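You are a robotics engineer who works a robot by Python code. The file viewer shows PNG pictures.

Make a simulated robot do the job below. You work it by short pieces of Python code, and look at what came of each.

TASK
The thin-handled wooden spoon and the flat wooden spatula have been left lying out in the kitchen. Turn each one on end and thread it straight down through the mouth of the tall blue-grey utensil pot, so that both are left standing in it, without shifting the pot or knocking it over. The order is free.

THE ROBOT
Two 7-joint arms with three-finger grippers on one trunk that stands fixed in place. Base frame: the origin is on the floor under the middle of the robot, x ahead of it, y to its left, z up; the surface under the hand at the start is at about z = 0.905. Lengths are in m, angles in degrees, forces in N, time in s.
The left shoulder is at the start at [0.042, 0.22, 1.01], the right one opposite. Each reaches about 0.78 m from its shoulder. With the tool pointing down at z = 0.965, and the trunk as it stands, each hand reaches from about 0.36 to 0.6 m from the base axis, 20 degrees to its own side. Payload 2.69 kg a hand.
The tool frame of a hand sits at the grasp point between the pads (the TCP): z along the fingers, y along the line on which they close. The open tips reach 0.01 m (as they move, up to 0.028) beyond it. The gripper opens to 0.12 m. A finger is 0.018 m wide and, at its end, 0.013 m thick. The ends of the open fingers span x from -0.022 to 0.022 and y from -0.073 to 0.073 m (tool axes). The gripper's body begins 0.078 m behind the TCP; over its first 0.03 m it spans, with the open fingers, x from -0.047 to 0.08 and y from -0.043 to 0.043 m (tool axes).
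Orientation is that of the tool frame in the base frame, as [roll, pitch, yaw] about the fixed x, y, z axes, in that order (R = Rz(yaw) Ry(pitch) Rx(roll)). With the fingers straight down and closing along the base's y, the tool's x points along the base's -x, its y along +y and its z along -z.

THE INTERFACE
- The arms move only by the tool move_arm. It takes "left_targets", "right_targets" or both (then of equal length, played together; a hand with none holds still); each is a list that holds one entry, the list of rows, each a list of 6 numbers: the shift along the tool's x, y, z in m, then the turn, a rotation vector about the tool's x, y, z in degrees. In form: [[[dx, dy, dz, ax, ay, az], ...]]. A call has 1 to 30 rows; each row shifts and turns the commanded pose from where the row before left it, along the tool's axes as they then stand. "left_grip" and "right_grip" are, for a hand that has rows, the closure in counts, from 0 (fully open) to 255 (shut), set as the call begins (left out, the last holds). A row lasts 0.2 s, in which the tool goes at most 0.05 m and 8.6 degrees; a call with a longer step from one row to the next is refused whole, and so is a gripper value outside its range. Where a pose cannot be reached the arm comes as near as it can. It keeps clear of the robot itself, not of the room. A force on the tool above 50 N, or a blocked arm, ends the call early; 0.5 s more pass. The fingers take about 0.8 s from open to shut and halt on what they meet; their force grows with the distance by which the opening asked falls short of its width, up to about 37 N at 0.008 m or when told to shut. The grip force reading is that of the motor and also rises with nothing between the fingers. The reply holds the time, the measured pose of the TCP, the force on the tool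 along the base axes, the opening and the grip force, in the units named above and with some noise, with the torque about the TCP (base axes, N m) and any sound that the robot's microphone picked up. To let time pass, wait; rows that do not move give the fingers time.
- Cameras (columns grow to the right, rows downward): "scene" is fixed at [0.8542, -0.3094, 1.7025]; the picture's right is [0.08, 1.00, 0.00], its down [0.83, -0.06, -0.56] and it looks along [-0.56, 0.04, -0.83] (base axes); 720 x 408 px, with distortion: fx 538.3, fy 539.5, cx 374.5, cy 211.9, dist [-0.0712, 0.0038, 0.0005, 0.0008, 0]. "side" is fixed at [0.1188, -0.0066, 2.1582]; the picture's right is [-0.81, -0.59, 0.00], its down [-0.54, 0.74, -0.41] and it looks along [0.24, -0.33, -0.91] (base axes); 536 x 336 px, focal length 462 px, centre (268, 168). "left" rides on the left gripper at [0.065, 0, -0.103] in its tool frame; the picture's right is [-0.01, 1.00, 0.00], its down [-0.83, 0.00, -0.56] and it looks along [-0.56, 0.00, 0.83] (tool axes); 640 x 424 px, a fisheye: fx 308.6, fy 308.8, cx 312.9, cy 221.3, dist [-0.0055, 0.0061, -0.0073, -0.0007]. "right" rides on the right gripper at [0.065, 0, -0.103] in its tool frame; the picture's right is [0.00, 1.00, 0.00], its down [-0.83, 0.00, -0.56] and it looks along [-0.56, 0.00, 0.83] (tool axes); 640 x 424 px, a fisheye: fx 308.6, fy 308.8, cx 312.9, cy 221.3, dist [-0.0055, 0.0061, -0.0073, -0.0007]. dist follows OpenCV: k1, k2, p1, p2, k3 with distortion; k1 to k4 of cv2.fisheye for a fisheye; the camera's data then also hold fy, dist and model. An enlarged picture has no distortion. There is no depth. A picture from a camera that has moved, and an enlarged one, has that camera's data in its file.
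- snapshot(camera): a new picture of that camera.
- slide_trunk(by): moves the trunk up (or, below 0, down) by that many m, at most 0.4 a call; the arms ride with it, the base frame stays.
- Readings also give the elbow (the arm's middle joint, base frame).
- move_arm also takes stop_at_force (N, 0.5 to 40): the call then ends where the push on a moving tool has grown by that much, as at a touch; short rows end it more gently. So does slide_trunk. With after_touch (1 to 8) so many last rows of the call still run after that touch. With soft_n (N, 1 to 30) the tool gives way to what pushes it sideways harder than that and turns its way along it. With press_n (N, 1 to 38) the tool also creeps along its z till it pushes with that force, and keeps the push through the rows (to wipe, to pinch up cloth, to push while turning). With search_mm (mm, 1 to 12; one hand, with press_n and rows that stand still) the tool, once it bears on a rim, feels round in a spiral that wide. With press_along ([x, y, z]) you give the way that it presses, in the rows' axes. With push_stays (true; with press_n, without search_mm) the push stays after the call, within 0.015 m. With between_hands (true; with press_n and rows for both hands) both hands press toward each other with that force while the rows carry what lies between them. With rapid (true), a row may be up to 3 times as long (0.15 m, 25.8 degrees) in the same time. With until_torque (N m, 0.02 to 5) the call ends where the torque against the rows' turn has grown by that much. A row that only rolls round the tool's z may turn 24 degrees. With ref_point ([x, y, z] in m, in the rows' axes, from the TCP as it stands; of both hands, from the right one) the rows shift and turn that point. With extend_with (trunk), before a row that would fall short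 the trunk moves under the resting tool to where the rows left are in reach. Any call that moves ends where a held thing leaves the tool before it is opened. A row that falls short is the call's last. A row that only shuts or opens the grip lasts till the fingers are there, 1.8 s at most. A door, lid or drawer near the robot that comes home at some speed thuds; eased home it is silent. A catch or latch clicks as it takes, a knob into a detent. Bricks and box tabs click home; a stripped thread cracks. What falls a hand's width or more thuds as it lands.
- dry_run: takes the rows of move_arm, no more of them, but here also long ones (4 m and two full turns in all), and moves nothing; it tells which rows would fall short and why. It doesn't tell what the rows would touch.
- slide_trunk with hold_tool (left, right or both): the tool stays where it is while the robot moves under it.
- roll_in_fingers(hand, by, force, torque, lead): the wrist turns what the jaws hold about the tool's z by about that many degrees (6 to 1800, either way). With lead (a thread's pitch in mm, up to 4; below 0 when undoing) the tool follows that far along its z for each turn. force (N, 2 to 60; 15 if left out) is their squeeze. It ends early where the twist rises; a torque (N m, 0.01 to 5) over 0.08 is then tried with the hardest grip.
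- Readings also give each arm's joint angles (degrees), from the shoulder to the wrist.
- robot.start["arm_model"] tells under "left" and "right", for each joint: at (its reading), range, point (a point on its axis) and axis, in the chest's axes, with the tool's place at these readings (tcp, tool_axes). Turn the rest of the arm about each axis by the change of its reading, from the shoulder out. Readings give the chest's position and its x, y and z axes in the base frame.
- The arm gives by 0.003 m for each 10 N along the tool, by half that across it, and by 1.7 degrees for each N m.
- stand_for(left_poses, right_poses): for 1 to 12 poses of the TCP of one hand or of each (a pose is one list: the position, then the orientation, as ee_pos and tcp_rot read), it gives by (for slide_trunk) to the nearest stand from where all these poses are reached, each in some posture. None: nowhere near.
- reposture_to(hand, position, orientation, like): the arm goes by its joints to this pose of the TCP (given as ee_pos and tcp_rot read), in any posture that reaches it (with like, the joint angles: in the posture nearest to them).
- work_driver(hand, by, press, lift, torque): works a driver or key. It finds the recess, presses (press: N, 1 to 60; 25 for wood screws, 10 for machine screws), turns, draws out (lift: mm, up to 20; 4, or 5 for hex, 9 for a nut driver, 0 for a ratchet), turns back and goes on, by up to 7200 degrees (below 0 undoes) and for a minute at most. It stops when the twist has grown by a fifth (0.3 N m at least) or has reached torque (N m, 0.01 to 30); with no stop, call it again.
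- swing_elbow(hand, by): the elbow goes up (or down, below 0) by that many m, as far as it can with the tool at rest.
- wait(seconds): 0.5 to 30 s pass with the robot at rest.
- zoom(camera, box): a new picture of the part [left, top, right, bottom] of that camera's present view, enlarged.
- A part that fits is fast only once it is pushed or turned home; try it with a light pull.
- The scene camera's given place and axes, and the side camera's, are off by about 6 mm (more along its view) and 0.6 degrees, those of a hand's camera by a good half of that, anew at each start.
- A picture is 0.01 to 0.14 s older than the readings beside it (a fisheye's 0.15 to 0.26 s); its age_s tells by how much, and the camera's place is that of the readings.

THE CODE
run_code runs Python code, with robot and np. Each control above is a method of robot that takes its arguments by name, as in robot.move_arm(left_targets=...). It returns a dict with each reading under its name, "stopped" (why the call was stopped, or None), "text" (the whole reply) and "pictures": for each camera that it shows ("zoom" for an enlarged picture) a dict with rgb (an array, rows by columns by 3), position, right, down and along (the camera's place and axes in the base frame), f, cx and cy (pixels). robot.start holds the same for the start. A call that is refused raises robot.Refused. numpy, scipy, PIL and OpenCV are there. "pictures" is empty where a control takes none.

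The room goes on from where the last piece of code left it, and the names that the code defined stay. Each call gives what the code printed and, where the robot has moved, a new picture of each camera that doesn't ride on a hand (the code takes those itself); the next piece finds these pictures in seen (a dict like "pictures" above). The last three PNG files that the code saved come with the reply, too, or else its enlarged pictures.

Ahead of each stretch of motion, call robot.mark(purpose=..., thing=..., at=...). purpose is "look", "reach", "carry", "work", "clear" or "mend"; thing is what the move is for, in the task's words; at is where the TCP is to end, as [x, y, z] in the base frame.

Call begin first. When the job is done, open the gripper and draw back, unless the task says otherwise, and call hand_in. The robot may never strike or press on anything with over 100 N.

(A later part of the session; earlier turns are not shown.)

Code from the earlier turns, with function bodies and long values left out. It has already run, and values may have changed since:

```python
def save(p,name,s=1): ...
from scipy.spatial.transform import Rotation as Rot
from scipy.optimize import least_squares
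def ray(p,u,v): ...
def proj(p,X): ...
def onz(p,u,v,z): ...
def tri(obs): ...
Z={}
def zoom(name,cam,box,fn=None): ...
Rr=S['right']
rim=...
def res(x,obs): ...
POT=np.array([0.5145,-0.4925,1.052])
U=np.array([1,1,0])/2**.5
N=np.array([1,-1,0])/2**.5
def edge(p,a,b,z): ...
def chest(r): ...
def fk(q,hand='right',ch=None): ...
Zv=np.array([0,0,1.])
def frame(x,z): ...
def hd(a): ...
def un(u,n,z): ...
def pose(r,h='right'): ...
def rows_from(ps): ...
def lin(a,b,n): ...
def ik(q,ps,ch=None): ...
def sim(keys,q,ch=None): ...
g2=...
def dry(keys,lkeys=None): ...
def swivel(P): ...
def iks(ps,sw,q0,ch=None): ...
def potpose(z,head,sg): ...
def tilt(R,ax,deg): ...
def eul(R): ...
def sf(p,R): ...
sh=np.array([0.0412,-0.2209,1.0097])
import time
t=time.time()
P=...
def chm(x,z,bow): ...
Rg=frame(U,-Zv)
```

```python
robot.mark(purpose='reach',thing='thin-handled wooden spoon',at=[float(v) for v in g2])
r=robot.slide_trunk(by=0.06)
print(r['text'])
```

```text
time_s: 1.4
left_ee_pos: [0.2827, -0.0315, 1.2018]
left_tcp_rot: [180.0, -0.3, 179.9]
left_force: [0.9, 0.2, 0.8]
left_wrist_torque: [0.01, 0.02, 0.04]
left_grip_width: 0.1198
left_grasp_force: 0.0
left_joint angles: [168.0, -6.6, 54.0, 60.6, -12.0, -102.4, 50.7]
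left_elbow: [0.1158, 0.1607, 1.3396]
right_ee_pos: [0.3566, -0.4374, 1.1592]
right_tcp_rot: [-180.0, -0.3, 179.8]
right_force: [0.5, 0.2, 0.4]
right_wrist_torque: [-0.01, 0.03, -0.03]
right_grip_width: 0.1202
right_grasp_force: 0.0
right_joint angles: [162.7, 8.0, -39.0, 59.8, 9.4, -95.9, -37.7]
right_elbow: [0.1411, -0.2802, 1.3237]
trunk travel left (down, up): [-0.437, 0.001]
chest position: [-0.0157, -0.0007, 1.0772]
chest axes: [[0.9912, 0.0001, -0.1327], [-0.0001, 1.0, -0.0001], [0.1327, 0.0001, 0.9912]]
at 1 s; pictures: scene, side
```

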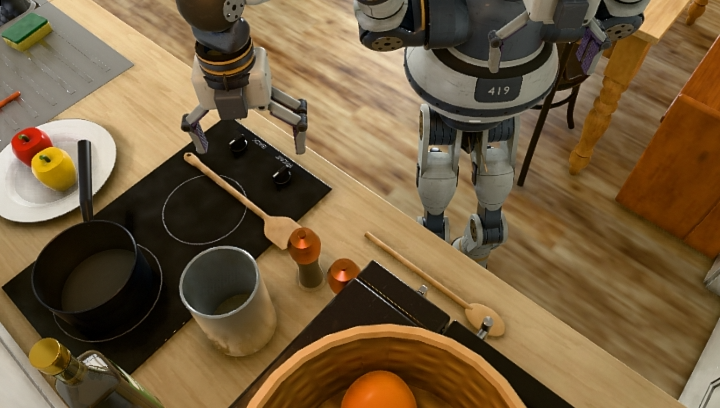

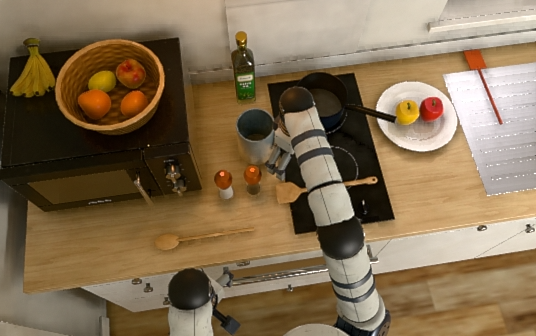

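```python
from scipy.interpolate import CubicSpline, PchipInterpolator
from scipy.spatial.transform import RotationSpline
CH=chest(r);qn=np.array(r['right_joint angles']);PC=pose(r)
print(fk(qn,ch=CH)[0],swivel(fk(qn,ch=CH)[2]))
def smooth(keys,vmax=0.04,wmax=8.0,ease=(3,3)):
    d=[max(np.linalg.norm(b[0]-a[0])/vmax,Rot.from_matrix(a[1].T@b[1]).magnitude()*57.3/wmax,0.3) for a,b in zip(keys[:-1],keys[1:])]
    T=np.r_[0,np.cumsum(d)]
    B=np.stack([U,N,Zv])
    fp=PchipInterpolator(T,np.array([B@k[0] for k in keys]))
    qs=[Rot.from_matrix(k[1]).as_quat() for k in keys]
    for i in range(1,len(qs)):
        if qs[i]@qs[i-1]<0: qs[i]=-qs[i]
    fq=PchipInterpolator(T,np.array(qs))
    tt=np.linspace(0,T[-1],600);pp=fp(tt);RR=Rot.from_quat(fq(tt))
    ds=np.maximum(np.linalg.norm(np.diff(pp,axis=0),axis=1)/vmax,(RR[:-1].inv()*RR[1:]).magnitude()*57.3/wmax)
    s=np.r_[0,np.cumsum(ds)]
    n=1
    while True:
        i=np.arange(n);w=np.minimum(1,np.minimum((i+1)/(ease[0]+1),(n-i)/(ease[1]+1)))
        if w.sum()>=s[-1]:break
        n+=1
    ts=np.interp(np.cumsum(w)/w.sum()*s[-1],s,tt)
    return [keys[0]]+[(B.T@fp(t),Rot.from_quat(fq(t)).as_matrix()) for t in ts]
# clearance model
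def dcyl(X,c,rad,top):
    dr=np.hypot(X[:,0]-c[0],X[:,1]-c[1])-rad;dz=X[:,2]-top
    return np.where((dr>0)&(dz>0),np.hypot(dr,dz),np.maximum(dr,dz))
def dbox(X,lo,hi):
    Y=np.stack([X@U,X@N,X[:,2]],1);d=np.maximum(np.array(lo)-Y,Y-np.array(hi))
    return np.linalg.norm(np.maximum(d,0),axis=1)+np.minimum(d.max(1),0)
OBS={'pot':lambda X:dcyl(X,POT,0.055,1.053),'pepper':lambda X:dcyl(X,(0.4414,-0.3824),0.026,1.045),'salt':lambda X:dcyl(X,(0.4986,-0.3255),0.026,1.045),
'mw':lambda X:dbox(X,(0.188,0.595,0.9),(0.7,0.95,1.162)),'mwknob':lambda X:dbox(X,(0.22,0.562,0.98),(0.27,0.6,1.115)),'mwhandle':lambda X:dbox(X,(0.318,0.548,0.94),(0.338,0.6,1.125)),
'pan':lambda X:dcyl(X,(0.44,-0.68),0.09,1.01),'bottle':lambda X:dcyl(X,(0.657,-0.6244),0.04,1.2),'knob':lambda X:dcyl(X,(0.238,-0.432),0.022,0.935),'counter':lambda X:X[:,2]-0.9}
def boxpts(lo,hi,n=5): return np.array(np.meshgrid(*[np.linspace(a,b,n) for a,b in zip(lo,hi)])).reshape(3,-1).T
def handpts(op):
    w=op/2+0.013
    return np.vstack([boxpts((-.022,-w,-.02),(.022,w,.026)),boxpts((-.024,-max(w+.01,.05),-.078),(.024,max(w+.01,.05),-.02)),boxpts((-.047,-.048,-.17),(.047,.048,-.078)),boxpts((.047,-.022,-.135),(.095,.022,-.078)),boxpts((-.045,-.045,-.26),(.045,.045,-.17))])
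def utpts(lo,hi,w,zt=0.021):
    return np.vstack([boxpts((-lo,-.006,zt-.006),(0.03,.006,zt+.006),12),boxpts((0.04,-w,zt-.006),(hi,w,zt+.006))])
def clear(path,pts,label=''):
    dense=[path[0]]
    for a,b in zip(path[:-1],path[1:]): dense+=lin(a,b,3)
    out={}
    for k,f in OBS.items():
        v=[f(p+pts@R.T).min() for p,R in dense];out[k]=(round(float(min(v)),3),int(np.argmin(v)//3))
    print(label,{k:v for k,v in out.items() if v[0]<0.09})
def simp(path,q,ch,every=4):
    for i,ps in enumerate(path[1:]):
        q,e=ik(q,ps,ch)
        if i%every==every-1 or i==len(path)-2 or e>0.002:
            P=fk(q,ch=ch)[2];print(i+1,np.round(q),round(e,4),'tcp',ps[0],'elbow',P[3],'wrist',P[5])
    return q
def Rd(a): return frame(hd(a),-Zv)
Rg=Rd(45)
pre2=(un(0.238,0.461,0.985),Rg)
kA=[PC,(un(0.06,0.49,1.115),Rd(125)),(un(0.19,0.462,1.045),Rd(65)),pre2]
pA=smooth(kA);print(len(pA));clear(pA,handpts(0.12),'open');clear(pA,handpts(0.05),'half')
q=simp(pA,qn,CH)
print(dry(pA))
def Rp(head,pitch):
    # fingers `pitch` degrees up from straight down, toward heading
    a=np.radians(pitch);return frame(hd(head)*np.cos(a)+Zv*np.sin(a),hd(head)*np.sin(a)-Zv*np.cos(a))
G2=(un(0.238,0.461,0.93),Rg)
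for head in (0,10):
    kB=[G2,(un(0.23,0.46,1.0),Rp(45,5)),(un(0.15,0.47,1.16),Rp(38,30)),(un(0.08,0.56,1.275),Rp(22,62)),potpose(1.275,head,1)]
    pB=smooth(kB);print(len(pB));clear(pB,handpts(0.012),'hand');clear(pB[3:],utpts(0.18,0.105,0.025),'spoon')
    q2=simp(pB,q,CH)
    q2=simp([pB[-1],potpose(1.18,head,1),potpose(1.088,head,1)],q2,CH)
    print(dry(kA+pB[::2]+[pB[-1],potpose(1.088,head,1)]))
```

```text
[ 0.3558 -0.4376  1.1588] -11.999515698150123
21
open {'pepper': (0.064, 8), 'salt': (0.042, 11), 'mw': (0.047, 15), 'mwknob': (0.017, 17), 'mwhandle': (0.051, 20), 'counter': (0.059, 20)}
half {'pepper': (0.064, 8), 'salt': (0.048, 11), 'mw': (0.076, 15), 'mwknob': (0.05, 17), 'mwhandle': (0.051, 20), 'counter': (0.059, 20)}
4 [163.  -1. -41.  70.  17. -92. -17.] 0.0 tcp [ 0.3635 -0.3874  1.146 ] elbow [ 0.146  -0.232   1.3302] wrist [ 0.3641 -0.3876  1.3664]
8 [159. -15. -43.  77.  30. -90.  16.] 0.0 tcp [ 0.3853 -0.3114  1.1184] elbow [ 0.16   -0.164   1.3156] wrist [ 0.3853 -0.3115  1.3388]
12 [152. -23. -43.  76.  39. -90.  53.] 0.0002 tcp [ 0.4199 -0.2474  1.0874] elbow [ 0.1799 -0.1249  1.2879] wrist [ 0.4199 -0.2477  1.3078]
16 [147. -23. -33.  68.  37. -85.  96.] 0.0002 tcp [ 0.4613 -0.192   1.0447] elbow [ 0.2004 -0.1214  1.2673] wrist [ 0.4613 -0.1923  1.2651]
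20 [138. -23. -29.  61.  37. -79. 123.] 0.0002 tcp [ 0.4943 -0.1577  0.985 ] elbow [ 0.2281 -0.1197  1.2333] wrist [ 0.4942 -0.1579  1.2054]
every row is in reach
20
hand {'salt': (0.07, 2), 'mw': (0.078, 7), 'mwknob': (0.049, 5), 'mwhandle': (0.051, 0), 'counter': (0.004, 0)}
spoon {'pot': (0.04, 13), 'pepper': (0.049, 12), 'salt': (0.083, 11), 'mw': (0.089, 5), 'mwknob': (0.066, 3), 'mwhandle': (0.058, 2), 'counter': (0.048, 0)}
4 [148. -20. -25.  71.  38. -75. 118.] 0.0 tcp [ 0.4837 -0.1672  1.0243] elbow [ 0.2002 -0.1313  1.2723] wrist [ 0.4629 -0.1878  1.2427]
8 [170. -13. -32.  85.  48. -76. 108.] 0.0008 tcp [ 0.439  -0.2253  1.1581] elbow [ 0.114  -0.1682  1.3406] wrist [ 0.3537 -0.2928  1.3491]
12 [170. -11. -55.  84.  76. -81. 100.] 0.0002 tcp [ 0.4475 -0.3161  1.2689] elbow [ 0.1076 -0.1894  1.3464] wrist [ 0.2804 -0.3925  1.3904]
16 [169.   1. -55.  93. 102. -64.  79.] 0.0 tcp [ 0.4774 -0.4413  1.275 ] elbow [ 0.1125 -0.2484  1.3449] wrist [ 0.2613 -0.4708  1.3072]
19 [166.   6. -54.  92. 116. -60.  68.] 0.0 tcp [ 0.4925 -0.4925  1.275 ] elbow [ 0.1252 -0.2738  1.3356] wrist [ 0.2721 -0.4925  1.2749]
2 [152.  18. -45. 106. 133. -74.  35.] 0.0 tcp [ 0.4925 -0.4925  1.088 ] elbow [ 0.1785 -0.33    1.2827] wrist [ 0.2721 -0.4924  1.0879]
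right hand would fall short: row 8, 9, 10, 11, 12, 13, 14, 15 (row 8: the arm would meet the robot's body; short by 0.017 m and 3.0 degrees; another posture of the arm reaches the last pose; with extend_with the robot looks for a place from which the rows are in reach)
19
hand {'salt': (0.07, 2), 'mw': (0.078, 7), 'mwknob': (0.049, 5), 'mwhandle': (0.051, 0), 'counter': (0.004, 0)}
spoon {'pot': (0.04, 12), 'pepper': (0.049, 11), 'salt': (0.084, 11), 'mw': (0.089, 5), 'mwknob': (0.066, 3), 'mwhandle': (0.058, 2), 'counter': (0.05, 0)}
4 [149. -20. -25.  71.  38. -75. 118.] 0.0 tcp [ 0.4828 -0.1682  1.0281] elbow [ 0.1983 -0.1322  1.2747] wrist [ 0.4608 -0.19    1.2463]
8 [170. -15. -35.  86.  52. -78. 106.] 0.0008 tcp [ 0.4366 -0.2299  1.1672] elbow [ 0.1127 -0.1623  1.3398] wrist [ 0.3453 -0.2993  1.3548]
12 [170. -10. -56.  85.  78. -79.  99.] 0.0002 tcp [ 0.4503 -0.3283  1.2736] elbow [ 0.1074 -0.1945  1.347 ] wrist [ 0.2757 -0.4026  1.3854]
16 [167.  10. -54.  85. 102. -68.  76.] 0.0 tcp [ 0.4845 -0.4676  1.275 ] elbow [ 0.1181 -0.2929  1.3342] wrist [ 0.2695 -0.5129  1.2925]
18 [165.  15. -53.  82. 107. -67.  72.] 0.0 tcp [ 0.4928 -0.4963  1.275 ] elbow [ 0.1241 -0.3162  1.3238] wrist [ 0.2758 -0.5345  1.2749]
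2 [153.  27. -43.  97. 118. -75.  39.] 0.0 tcp [ 0.4928 -0.4963  1.088 ] elbow [ 0.1623 -0.3703  1.2702] wrist [ 0.2758 -0.5345  1.0879]
right hand would fall short: row 8, 9, 10, 11 (row 8: the arm would meet the robot's body; short by 0.026 m and 4.0 degrees; another posture of the arm reaches the last pose; with extend_with the robot looks for a place from which the rows are in reach)
at 1 s; pictures: scene, side
```

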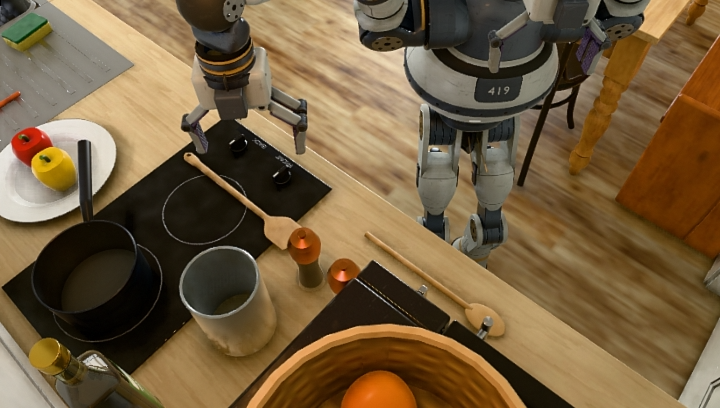

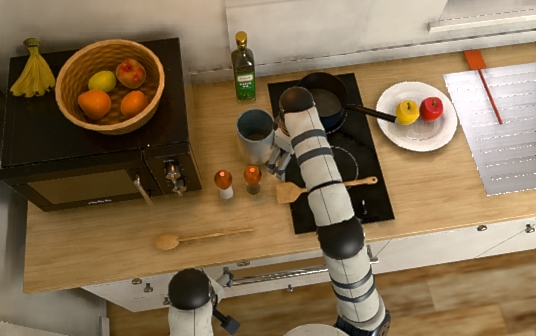

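```python
opts={
'a':[G2,(un(0.232,0.461,1.0),Rp(45,0)),(un(0.15,0.49,1.13),Rp(42,15)),(un(0.04,0.57,1.23),Rp(28,45)),(un(0.01,0.65,1.27),Rp(15,72)),potpose(1.275,5,1)],
'b':[G2,(un(0.232,0.461,1.0),Rp(45,0)),(un(0.14,0.48,1.11),Rp(45,12)),(un(0.02,0.55,1.21),Rp(35,42)),(un(0.0,0.64,1.27),Rp(18,74)),potpose(1.275,5,1)],
'c':[G2,(un(0.232,0.461,1.0),Rp(45,2)),(un(0.16,0.50,1.15),Rp(38,22)),(un(0.07,0.59,1.26),Rp(22,55)),potpose(1.275,5,1)],
}
for k,kB in opts.items():
    pB=smooth(kB);print(k,len(pB));clear(pB,handpts(0.012),'hand');clear(pB[3:],utpts(0.18,0.105,0.025),'spoon')
    q2=simp(pB,q,CH)
    print(dry(kA+pB+[potpose(1.088,5,1)]))
```

```text
a 21
hand {'salt': (0.069, 5), 'mw': (0.058, 7), 'mwknob': (0.039, 5), 'mwhandle': (0.051, 0), 'counter': (0.004, 0)}
spoon {'pot': (0.038, 13), 'pepper': (0.063, 12), 'salt': (0.075, 3), 'mw': (0.051, 6), 'mwknob': (0.042, 4), 'mwhandle': (0.051, 2), 'counter': (0.061, 0)}
4 [143. -21. -27.  61.  34. -83. 123.] 0.0 tcp [ 0.4859 -0.1681  1.026 ] elbow [ 0.2164 -0.1305  1.2545] wrist [ 0.4836 -0.1704  1.2463]
8 [163.  -8. -31.  72.  36. -83. 112.] 0.0 tcp [ 0.447  -0.2569  1.1468] elbow [ 0.1485 -0.1927  1.3275] wrist [ 0.3942 -0.3018  1.356 ]
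12 [170.   2. -49.  74.  55. -82. 102.] 0.0002 tcp [ 0.4313 -0.3744  1.2298] elbow [ 0.1097 -0.2541  1.3454] wrist [ 0.294  -0.4476  1.3857]
16 [170.   9. -54.  80.  84. -69.  89.] 0.0002 tcp [ 0.4682 -0.4552  1.2705] elbow [ 0.1061 -0.2888  1.3403] wrist [ 0.2642 -0.508   1.3347]
20 [170.  13. -49.  87. 107. -59.  68.] 0.0 tcp [ 0.4926 -0.4944  1.275 ] elbow [ 0.1071 -0.3086  1.334 ] wrist [ 0.273  -0.5136  1.2749]
every row is in reach
b 22
hand {'pepper': (0.087, 8), 'salt': (0.063, 5), 'mw': (0.07, 6), 'mwknob': (0.045, 5), 'mwhandle': (0.051, 0), 'counter': (0.004, 0)}
spoon {'pot': (0.038, 14), 'pepper': (0.064, 13), 'salt': (0.077, 3), 'mw': (0.061, 6), 'mwknob': (0.051, 5), 'mwhandle': (0.058, 2), 'counter': (0.06, 0)}
4 [143. -21. -27.  62.  34. -82. 123.] 0.0 tcp [ 0.4849 -0.1684  1.0232] elbow [ 0.216  -0.1295  1.2544] wrist [ 0.483  -0.1703  1.2435]
8 [164.  -9. -31.  78.  34. -82. 107.] 0.0 tcp [ 0.4284 -0.2607  1.1289] elbow [ 0.141  -0.1877  1.331 ] wrist [ 0.3855 -0.3026  1.341 ]
12 [170.   2. -52.  77.  54. -87.  93.] 0.0002 tcp [ 0.4029 -0.3743  1.2096] elbow [ 0.1086 -0.2538  1.3458] wrist [ 0.2827 -0.4588  1.3736]
16 [170.   8. -58.  79.  80. -78.  88.] 0.0002 tcp [ 0.442  -0.4405  1.2656] elbow [ 0.1048 -0.2848  1.3417] wrist [ 0.2497 -0.513   1.3449]
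20 [169.  12. -51.  87. 106. -61.  71.] 0.0 tcp [ 0.4888 -0.4906  1.2749] elbow [ 0.1106 -0.3031  1.3344] wrist [ 0.2698 -0.5148  1.2802]
21 [169.  12. -50.  87. 108. -60.  69.] 0.0 tcp [ 0.4926 -0.4944  1.275 ] elbow [ 0.1124 -0.3041  1.3333] wrist [ 0.273  -0.5136  1.2749]
every row is in reach
c 20
hand {'salt': (0.072, 5), 'mw': (0.05, 7), 'mwknob': (0.034, 6), 'mwhandle': (0.051, 0), 'counter': (0.004, 0)}
spoon {'pot': (0.038, 12), 'pepper': (0.049, 11), 'salt': (0.074, 3), 'mw': (0.049, 6), 'mwknob': (0.039, 4), 'mwhandle': (0.041, 3), 'counter': (0.057, 0)}
4 [145. -20. -26.  64.  36. -80. 122.] 0.0 tcp [ 0.4869 -0.1674  1.0269] elbow [ 0.2106 -0.1314  1.2615] wrist [ 0.4765 -0.1777  1.2468]
8 [163.  -8. -31.  70.  40. -80. 116.] 0.0 tcp [ 0.4656 -0.2473  1.159 ] elbow [ 0.1481 -0.1945  1.3279] wrist [ 0.3945 -0.3007  1.3607]
12 [170.   0. -46.  73.  60. -75. 108.] 0.0002 tcp [ 0.4653 -0.3531  1.2552] elbow [ 0.1111 -0.2428  1.346 ] wrist [ 0.3079 -0.4221  1.3929]
16 [170.   8. -52.  85.  94. -63.  82.] 0.0002 tcp [ 0.4824 -0.4586  1.2736] elbow [ 0.1072 -0.2825  1.3413] wrist [ 0.2693 -0.4971  1.3136]
19 [170.  13. -49.  87. 107. -59.  68.] 0.0 tcp [ 0.4926 -0.4944  1.275 ] elbow [ 0.1081 -0.3077  1.3339] wrist [ 0.273  -0.5136  1.2749]
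every row is in reach
at 1 s; pictures: scene, side
```

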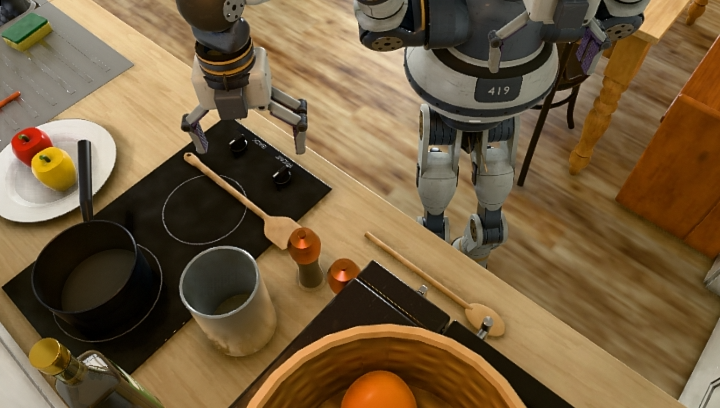

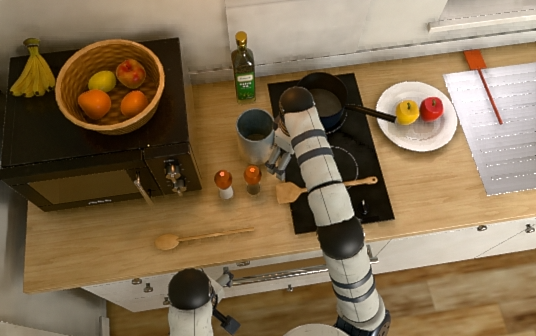

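```python
R1=robot.snapshot(camera='right')['pictures']['right']
def show(r):
    print('stopped:',r['stopped'])
    for k in ['time_s','right_ee_pos','right_tcp_rot','right_force','right_wrist_torque','right_grip_width','right_grasp_force','right_joint angles','right_elbow','left_force','chest position']:
        print(k,r.get(k))
    extra=[l for l in r['text'].splitlines() if not l.startswith(('left_','right_','time_s','chest','trunk travel'))]
    print(extra)
    p=np.array(r['right_ee_pos']);print('u,n',round(p@U,4),round(p@N,4))
def go(path,grip=None,**kw):
    if grip is not None: kw['right_grip']=grip
    r=robot.move_arm(right_targets=[rows_from(path)],**kw);show(r);return r
robot.mark(purpose='reach',thing='thin-handled wooden spoon',at=[float(v) for v in g2])
r=go(pA,165)
CMD=pA[-1]
R2=robot.snapshot(camera='right')['pictures']['right'];save(R2,'a.png',2)
```

```text
stopped: None
time_s 6.4
right_ee_pos [0.4905, -0.1578, 0.9856]
right_tcp_rot [179.7, -0.3, 45.1]
right_force [0.2, 0.8, 0.0]
right_wrist_torque [0.04, -0.01, 0.01]
right_grip_width 0.0421
right_grasp_force 0.0
right_joint angles [142.1, -13.8, -10.1, 62.5, 17.7, -73.5, 132.5]
right_elbow [0.2233, -0.1546, 1.2553]
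left_force [-0.3, -0.1, 0.4]
chest position [-0.0184, -0.0001, 1.0766]
["right joints allow a turn about the tool's z of: [0.0, -340.0]"]
u,n 0.2353 0.4584
at 6 s; pictures: scene, side, a.png
```

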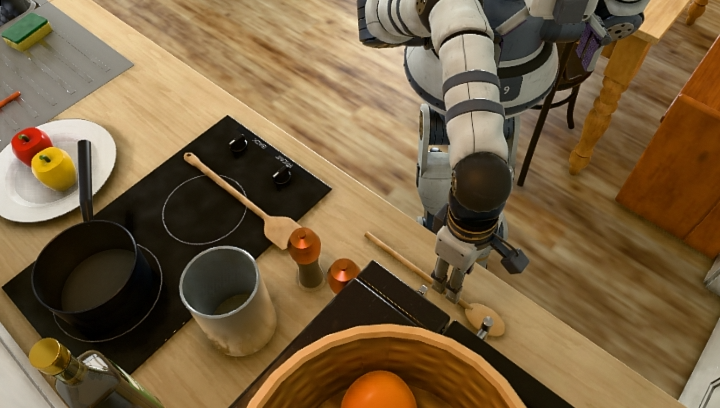

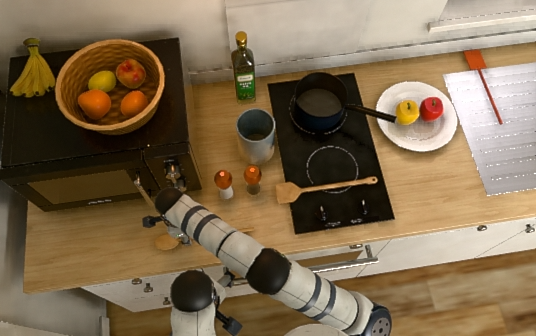

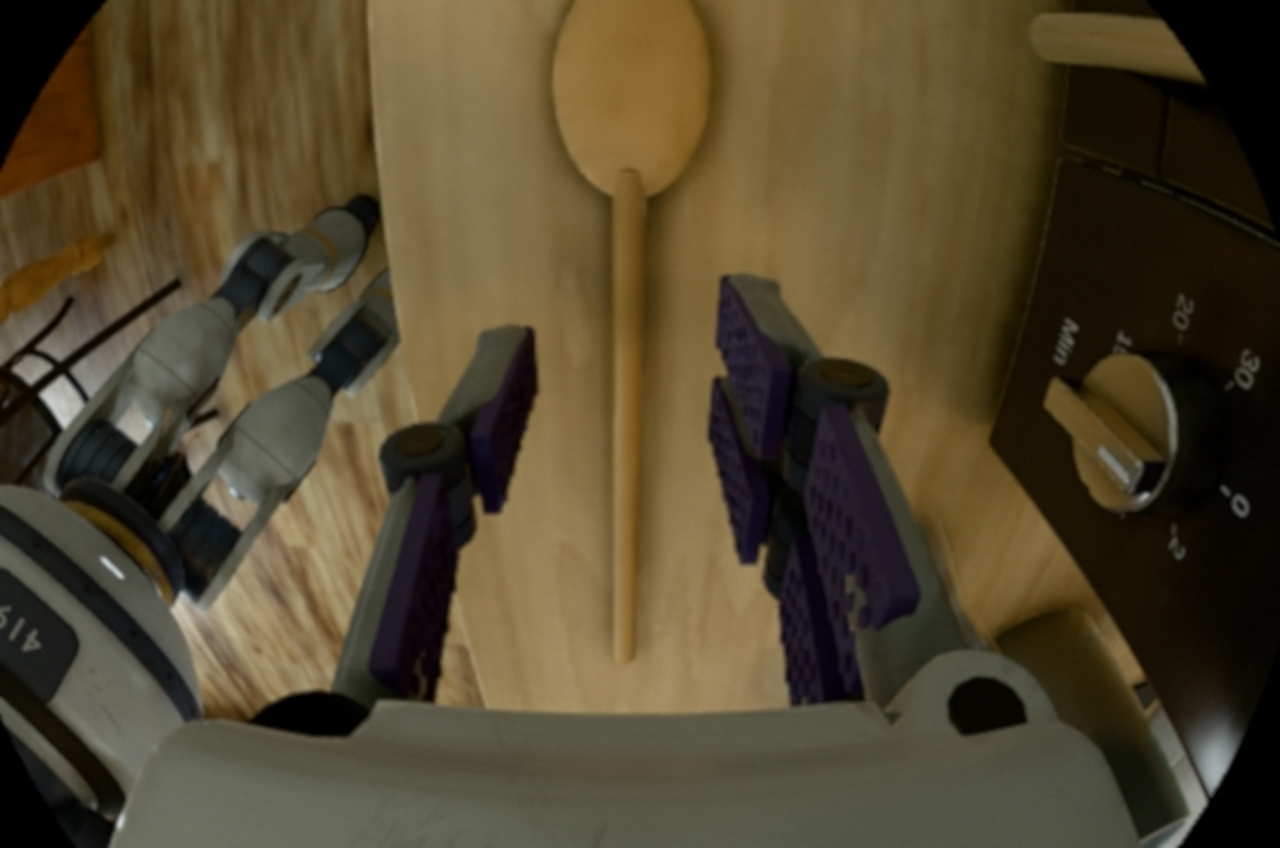

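```python
print(tri([(R2,625/2,661/2),(Rr,915/2,254/2)]),tri([(R2,625/2,661/2),(Z['sc_spoon'],126,59)]))
print(tri([(R2,628/2,170/2),(Z['sc_spoon'],459,294)]),tri([(R2,628/2,170/2),(Z['si_spoon'],276/2,357/2)]),tri([(R2,628/2,170/2),(Z['l_spoon'],401,394)]))
for a,b in [((612,210),(646,210)),((613,400),(643,400)),((615,650),(636,650)),((553,75),(711,75))]:
    edge(R2,np.array(a)/2,np.array(b)/2,0.906)
pc,Rc=pose(r)
for (u,v),y in [((534,329),-0.021),((538,385),-0.021),((722,277),0.021),((710,435),0.021)]:
    o,d=ray(R2,u/2,v/2);o=Rc.T@(o-pc);d=Rc.T@d;print(o+d*(y-o[1])/d[1])
save(R1,'a.png',2)
```

```text
(array([ 0.3659, -0.2862,  0.9113]), [0.0017, 0.0017]) (array([ 0.3662, -0.2863,  0.9098]), [0.0024, 0.0024])
(array([ 0.519 , -0.1304,  0.9107]), [0.0017, 0.0017]) (array([ 0.5194, -0.1294,  0.9279]), [0.0005, 0.0005]) (array([ 0.5176, -0.1309,  0.9064]), [0.0012, 0.0012])
[ 0.5053 -0.1375  0.906 ] [ 0.5125 -0.1446  0.906 ] mid [ 0.5089 -0.1411  0.906 ] u 0.2601 n 0.4546 0.4647
[ 0.4592 -0.1838  0.906 ] [ 0.4665 -0.191   0.906 ] mid [ 0.4629 -0.1874  0.906 ] u 0.1948 n 0.4547 0.4649
[ 0.3623 -0.2807  0.906 ] [ 0.3695 -0.2878  0.906 ] mid [ 0.3659 -0.2843  0.906 ] u 0.0578 n 0.4547 0.4648
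[ 0.5226 -0.0966  0.906 ] [ 0.5544 -0.1278  0.906 ] mid [ 0.5385 -0.1122  0.906 ] u 0.3014 n 0.4379 0.4824
[ 0.0082 -0.021   0.0264]
[-0.0065 -0.021   0.0264]
[0.0216 0.021  0.0246]
[-0.0186  0.021   0.0234]
at 6 s; pictures: a.png
```

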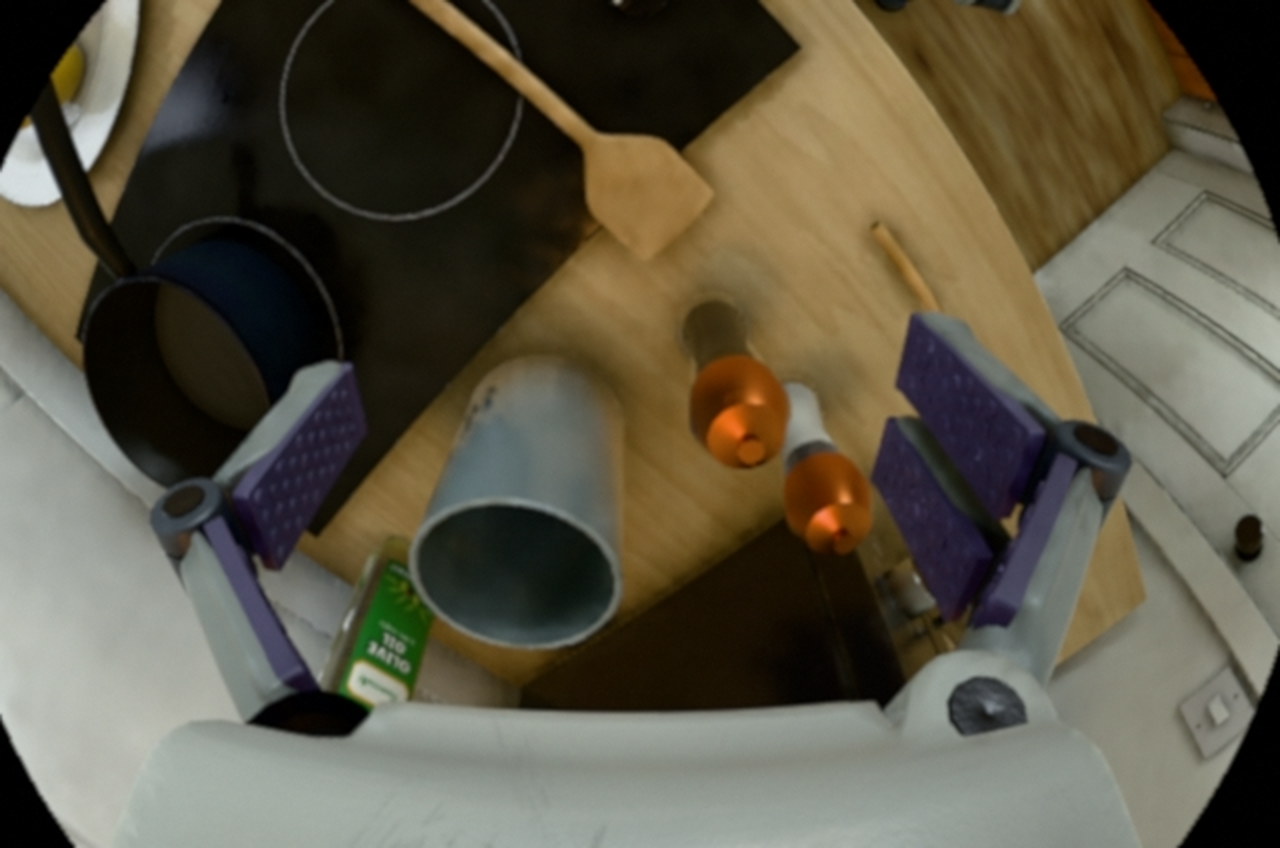

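```python
pc=pose(r)
k1=(un(0.238,0.4597,0.938),Rg)
r=go(smooth([pc,k1],vmax=0.025,ease=(1,1)))
pc=pose(r)
path=lin(pc,(pc[0]*[1,1,0]+[0,0,0.9245],pc[1]),9)
r=go([pc]+path,stop_at_force=3)
R3=robot.snapshot(camera='right')['pictures']['right'];save(R3,'a.png',2)
zoom('t','left',[190,170,310,290],'b.png');
```

```text
stopped: None
time_s 7.7
right_ee_pos [0.4922, -0.1576, 0.9378]
right_tcp_rot [-179.8, 0.0, 45.0]
right_force [-0.3, 0.1, 0.5]
right_wrist_torque [-0.03, -0.01, 0.0]
right_grip_width 0.0421
right_grasp_force 0.1
right_joint angles [138.6, -12.1, -6.1, 65.6, 13.9, -66.5, 134.2]
right_elbow [0.2355, -0.1617, 1.2436]
left_force [-0.2, 0.3, 0.2]
chest position [-0.0182, 0.0001, 1.077]
["right joints allow a turn about the tool's z of: [0.0, -340.0]"]
u,n 0.2366 0.4595
stopped: stopped in row 7 (right hand): the force on the tool changed by as much as was asked; the commanded pose now lies on the row's line, as far along as the tool got
time_s 9.5
right_ee_pos [0.4932, -0.1565, 0.9336]
right_tcp_rot [-179.9, 0.0, 45.0]
right_force [-0.8, 0.4, 0.6]
right_wrist_torque [-0.01, 0.01, -0.02]
right_grip_width 0.0421
right_grasp_force 0.1
right_joint angles [137.5, -10.7, -3.9, 65.0, 11.1, -65.7, 135.9]
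right_elbow [0.2375, -0.1698, 1.2386]
left_force [0.2, -0.3, 0.4]
chest position [-0.019, 0.0001, 1.0777]
["right joints allow a turn about the tool's z of: [0.0, -340.0]", "stopped in row 7 (right hand): the force on the tool changed by as much as was asked; the commanded pose now lies on the row's line, as far along as the tool got"]
u,n 0.2381 0.4594
t (640, 640, 3) 1525.5 654.2 272.4
at 10 s; pictures: scene, side, a.png, b.png
```

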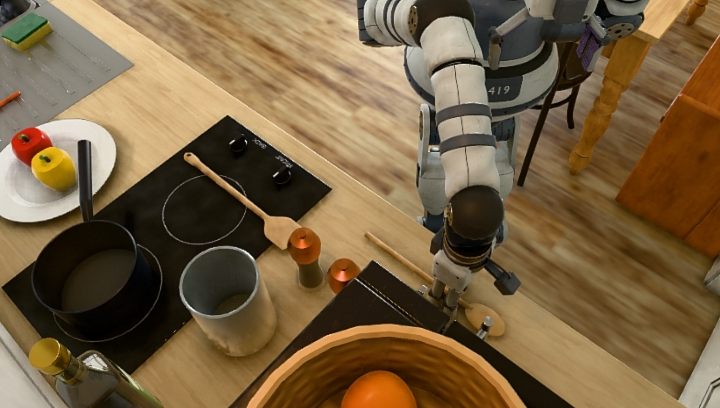

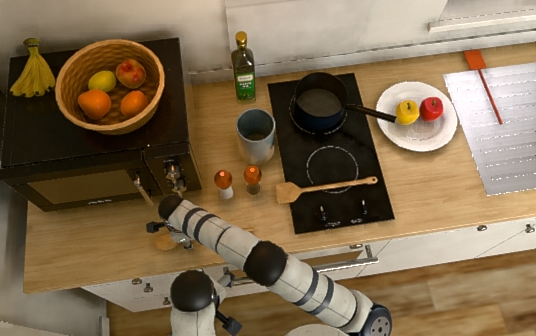

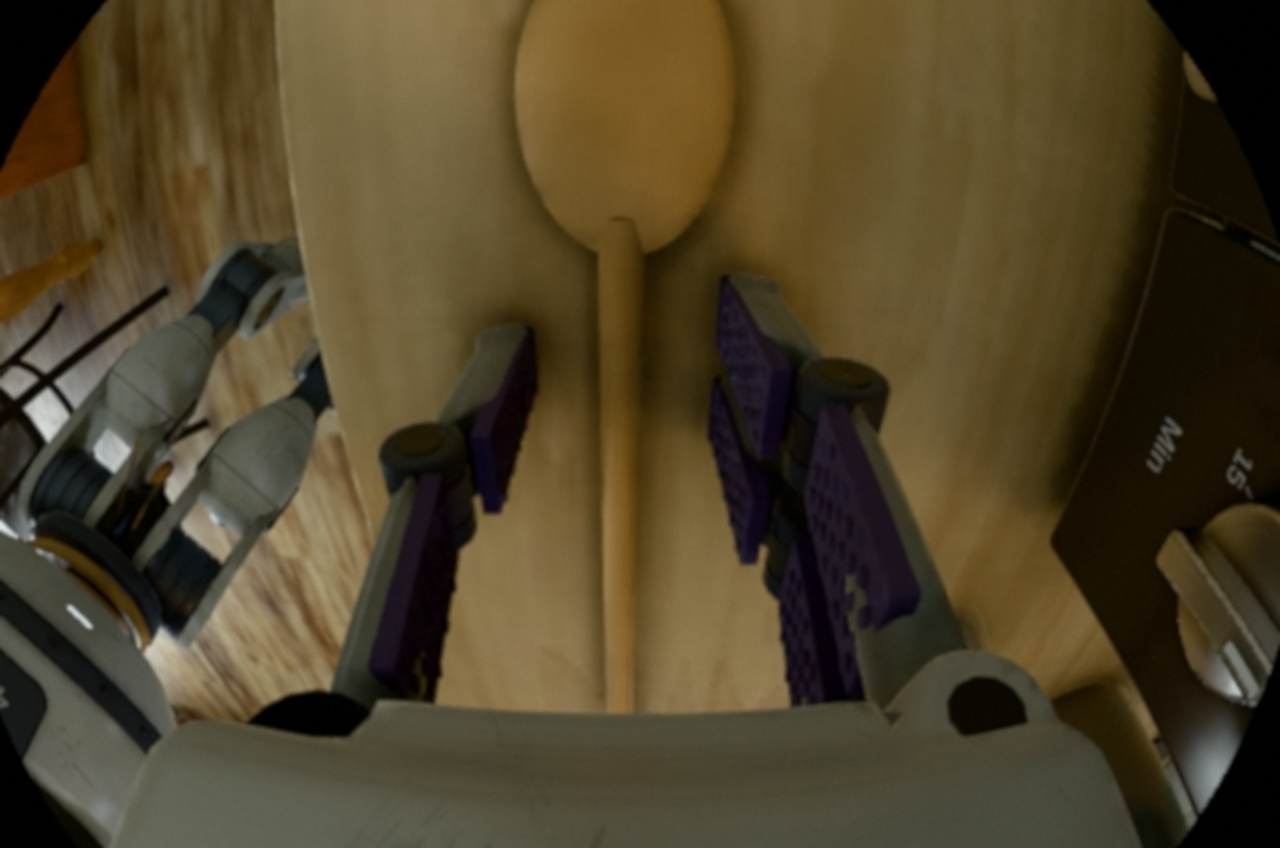

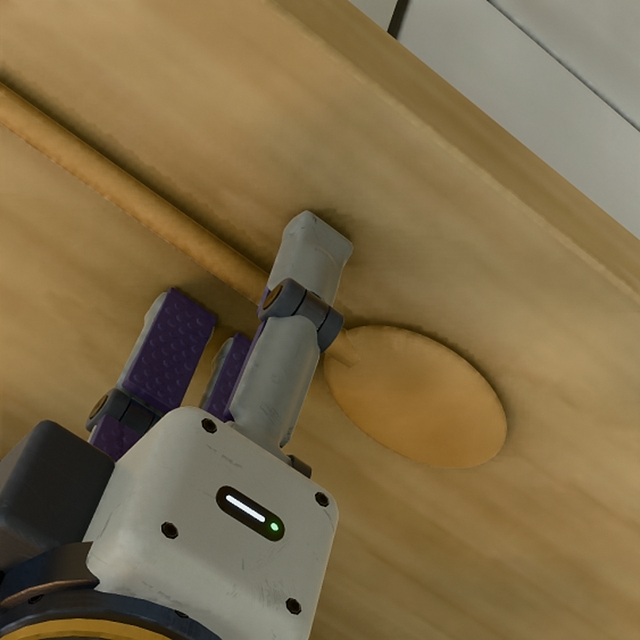

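```python
r=robot.move_arm(right_targets=[[[0,-0.0005,-0.0005,0,0,0]]+[[0]*6]*3],right_grip=255);show(r)
R4=robot.snapshot(camera='right')['pictures']['right'];save(R4,'a.png',2)
zoom('t','left',[190,170,310,290],'b.png')
pc=pose(r)
rim['r1']=[(R1,u/2,v/2) for u,v in [(411,560),(420,527),(455,504),(500,498),(550,508),(595,535),(618,568),(620,600),(600,631),(560,647),(520,648),(470,631),(430,603)]]
for ks in [['sc','r1'],['si','r1'],['r','r1'],['sc','si','r','r1']]:
    s=least_squares(res,[0.5,-0.47,1.07,0.055],args=(sum([rim[k] for k in ks],[]),));print(ks,s.x,np.std(s.fun))
```

```text
stopped: None
time_s 10.8
right_ee_pos [0.493, -0.1559, 0.9348]
right_tcp_rot [-179.9, 0.0, 45.0]
right_force [-0.9, 0.6, 0.1]
right_wrist_torque [0.03, 0.02, 0.03]
right_grip_width 0.0099
right_grasp_force 37.3
right_joint angles [137.6, -10.8, -3.9, 64.8, 11.1, -66.0, 136.0]
right_elbow [0.2384, -0.1704, 1.2428]
left_force [0.7, 0.7, -0.2]
chest position [-0.0189, 0.0001, 1.0777]
["right joints allow a turn about the tool's z of: [0.0, -340.0]"]
u,n 0.2384 0.4588
t (640, 640, 3) 1525.5 654.2 272.4
['sc', 'r1'] [ 0.5152 -0.4925  1.0529  0.054 ] 0.0011417969087378628
['si', 'r1'] [ 0.5135 -0.4901  1.0542  0.0533] 0.0011183463582472295
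['r', 'r1'] [ 0.5154 -0.4925  1.0523  0.0542] 0.0013663112668293054
['sc', 'si', 'r', 'r1'] [ 0.5147 -0.4921  1.0525  0.054 ] 0.0013666616400478887
at 11 s; pictures: scene, side, a.png, b.png
```

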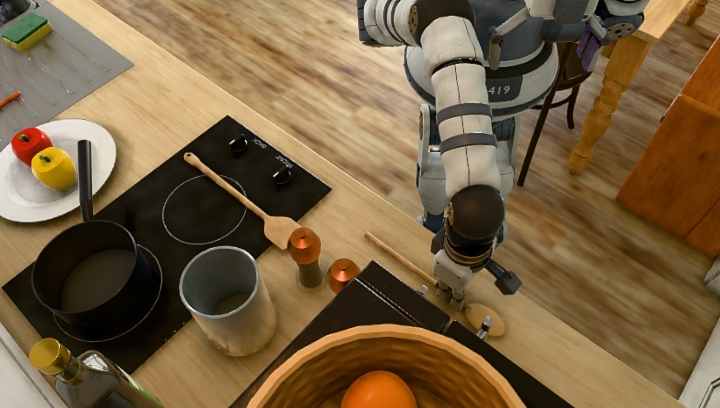

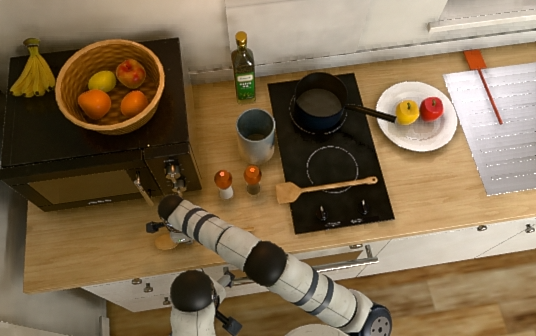

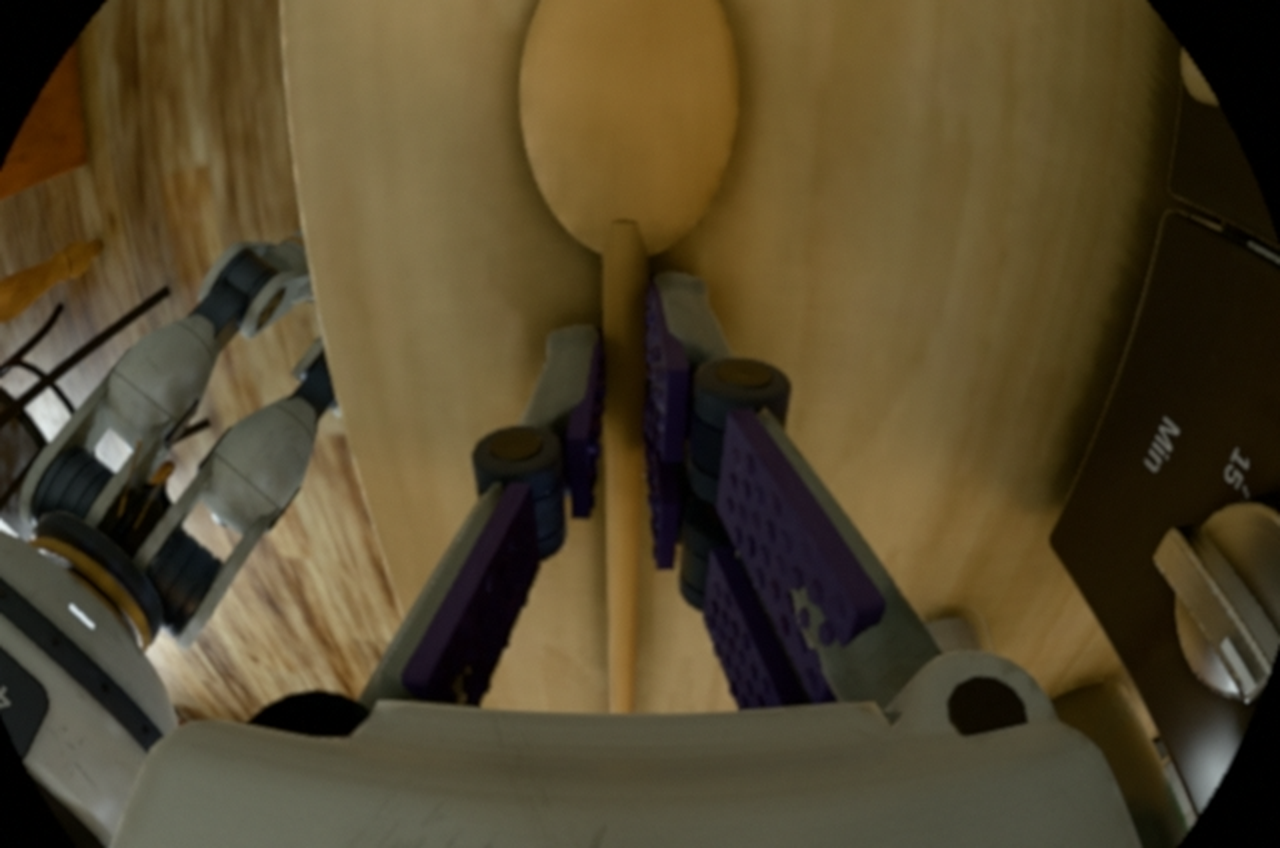

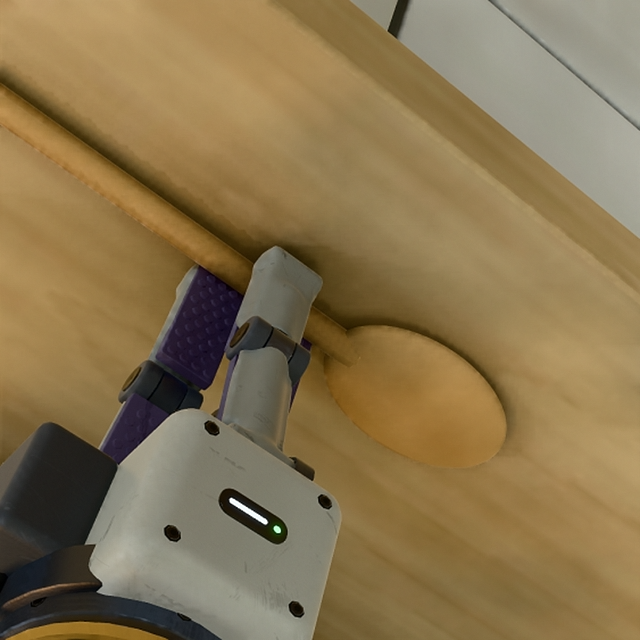

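```python
Ri=frame(Zv,hd(5))
F1=POT[:2]+np.array([0.0,0.005])
top=(np.r_[F1,1.27]-0.0245*hd(5),Ri)
kB=[pc,(un(0.232,0.460,1.0),Rp(45,0)),(un(0.14,0.48,1.11),Rp(45,12)),(un(0.02,0.55,1.21),Rp(35,42)),(un(0.0,0.64,1.268),Rp(18,74)),top]
pB=smooth(kB,vmax=0.035,wmax=7);print(len(pB));clear(pB,handpts(0.012),'hand');clear(pB[3:],utpts(0.18,0.105,0.025,0.0245),'spoon')
t=dry(pB+[(top[0]-0.19*Zv,Ri)]);print(t)
if t.startswith('every'):
    robot.mark(purpose='carry',thing='thin-handled wooden spoon',at=[float(top[0][0]),float(top[0][1]),1.088])
    r=go(pB)
    R5=robot.snapshot(camera='right')['pictures']['right'];save(R5,'a.png',2)
    zoom('t1','scene',[100,130,300,340],'b.png');zoom('t2','side',[210,60,310,170],'c.png')
    save(Z['t1'],'b.png',2);save(Z['t2'],'c.png',2)
```

```text
24
hand {'pepper': (0.087, 9), 'salt': (0.063, 5), 'mw': (0.07, 7), 'mwknob': (0.045, 5), 'mwhandle': (0.052, 0), 'counter': (0.009, 0)}
spoon {'pot': (0.034, 16), 'pepper': (0.062, 15), 'salt': (0.076, 4), 'mw': (0.059, 7), 'mwknob': (0.05, 5), 'mwhandle': (0.058, 2), 'counter': (0.055, 0)}
every row is in reach
stopped: None
time_s 15.9
right_ee_pos [0.4925, -0.4873, 1.269]
right_tcp_rot [142.6, -89.7, 42.3]
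right_force [1.2, 0.1, -0.4]
right_wrist_torque [0.03, 0.02, 0.04]
right_grip_width 0.0099
right_grasp_force 37.2
right_joint angles [157.1, 4.7, -61.8, 88.6, 119.9, -71.9, 73.0]
right_elbow [0.154, -0.2679, 1.3181]
left_force [-0.6, -0.5, -0.5]
chest position [-0.0203, 0.0006, 1.0774]
["right joints allow a turn about the tool's z of: [100.0, -280.0]"]
u,n 0.0037 0.6928
t1 (411, 720, 3) 1032.6 701.3 160.3
t2 (336, 536, 3) 1409.9 292.4 329.9
at 16 s; pictures: scene, side, a.png, b.png, c.png
```

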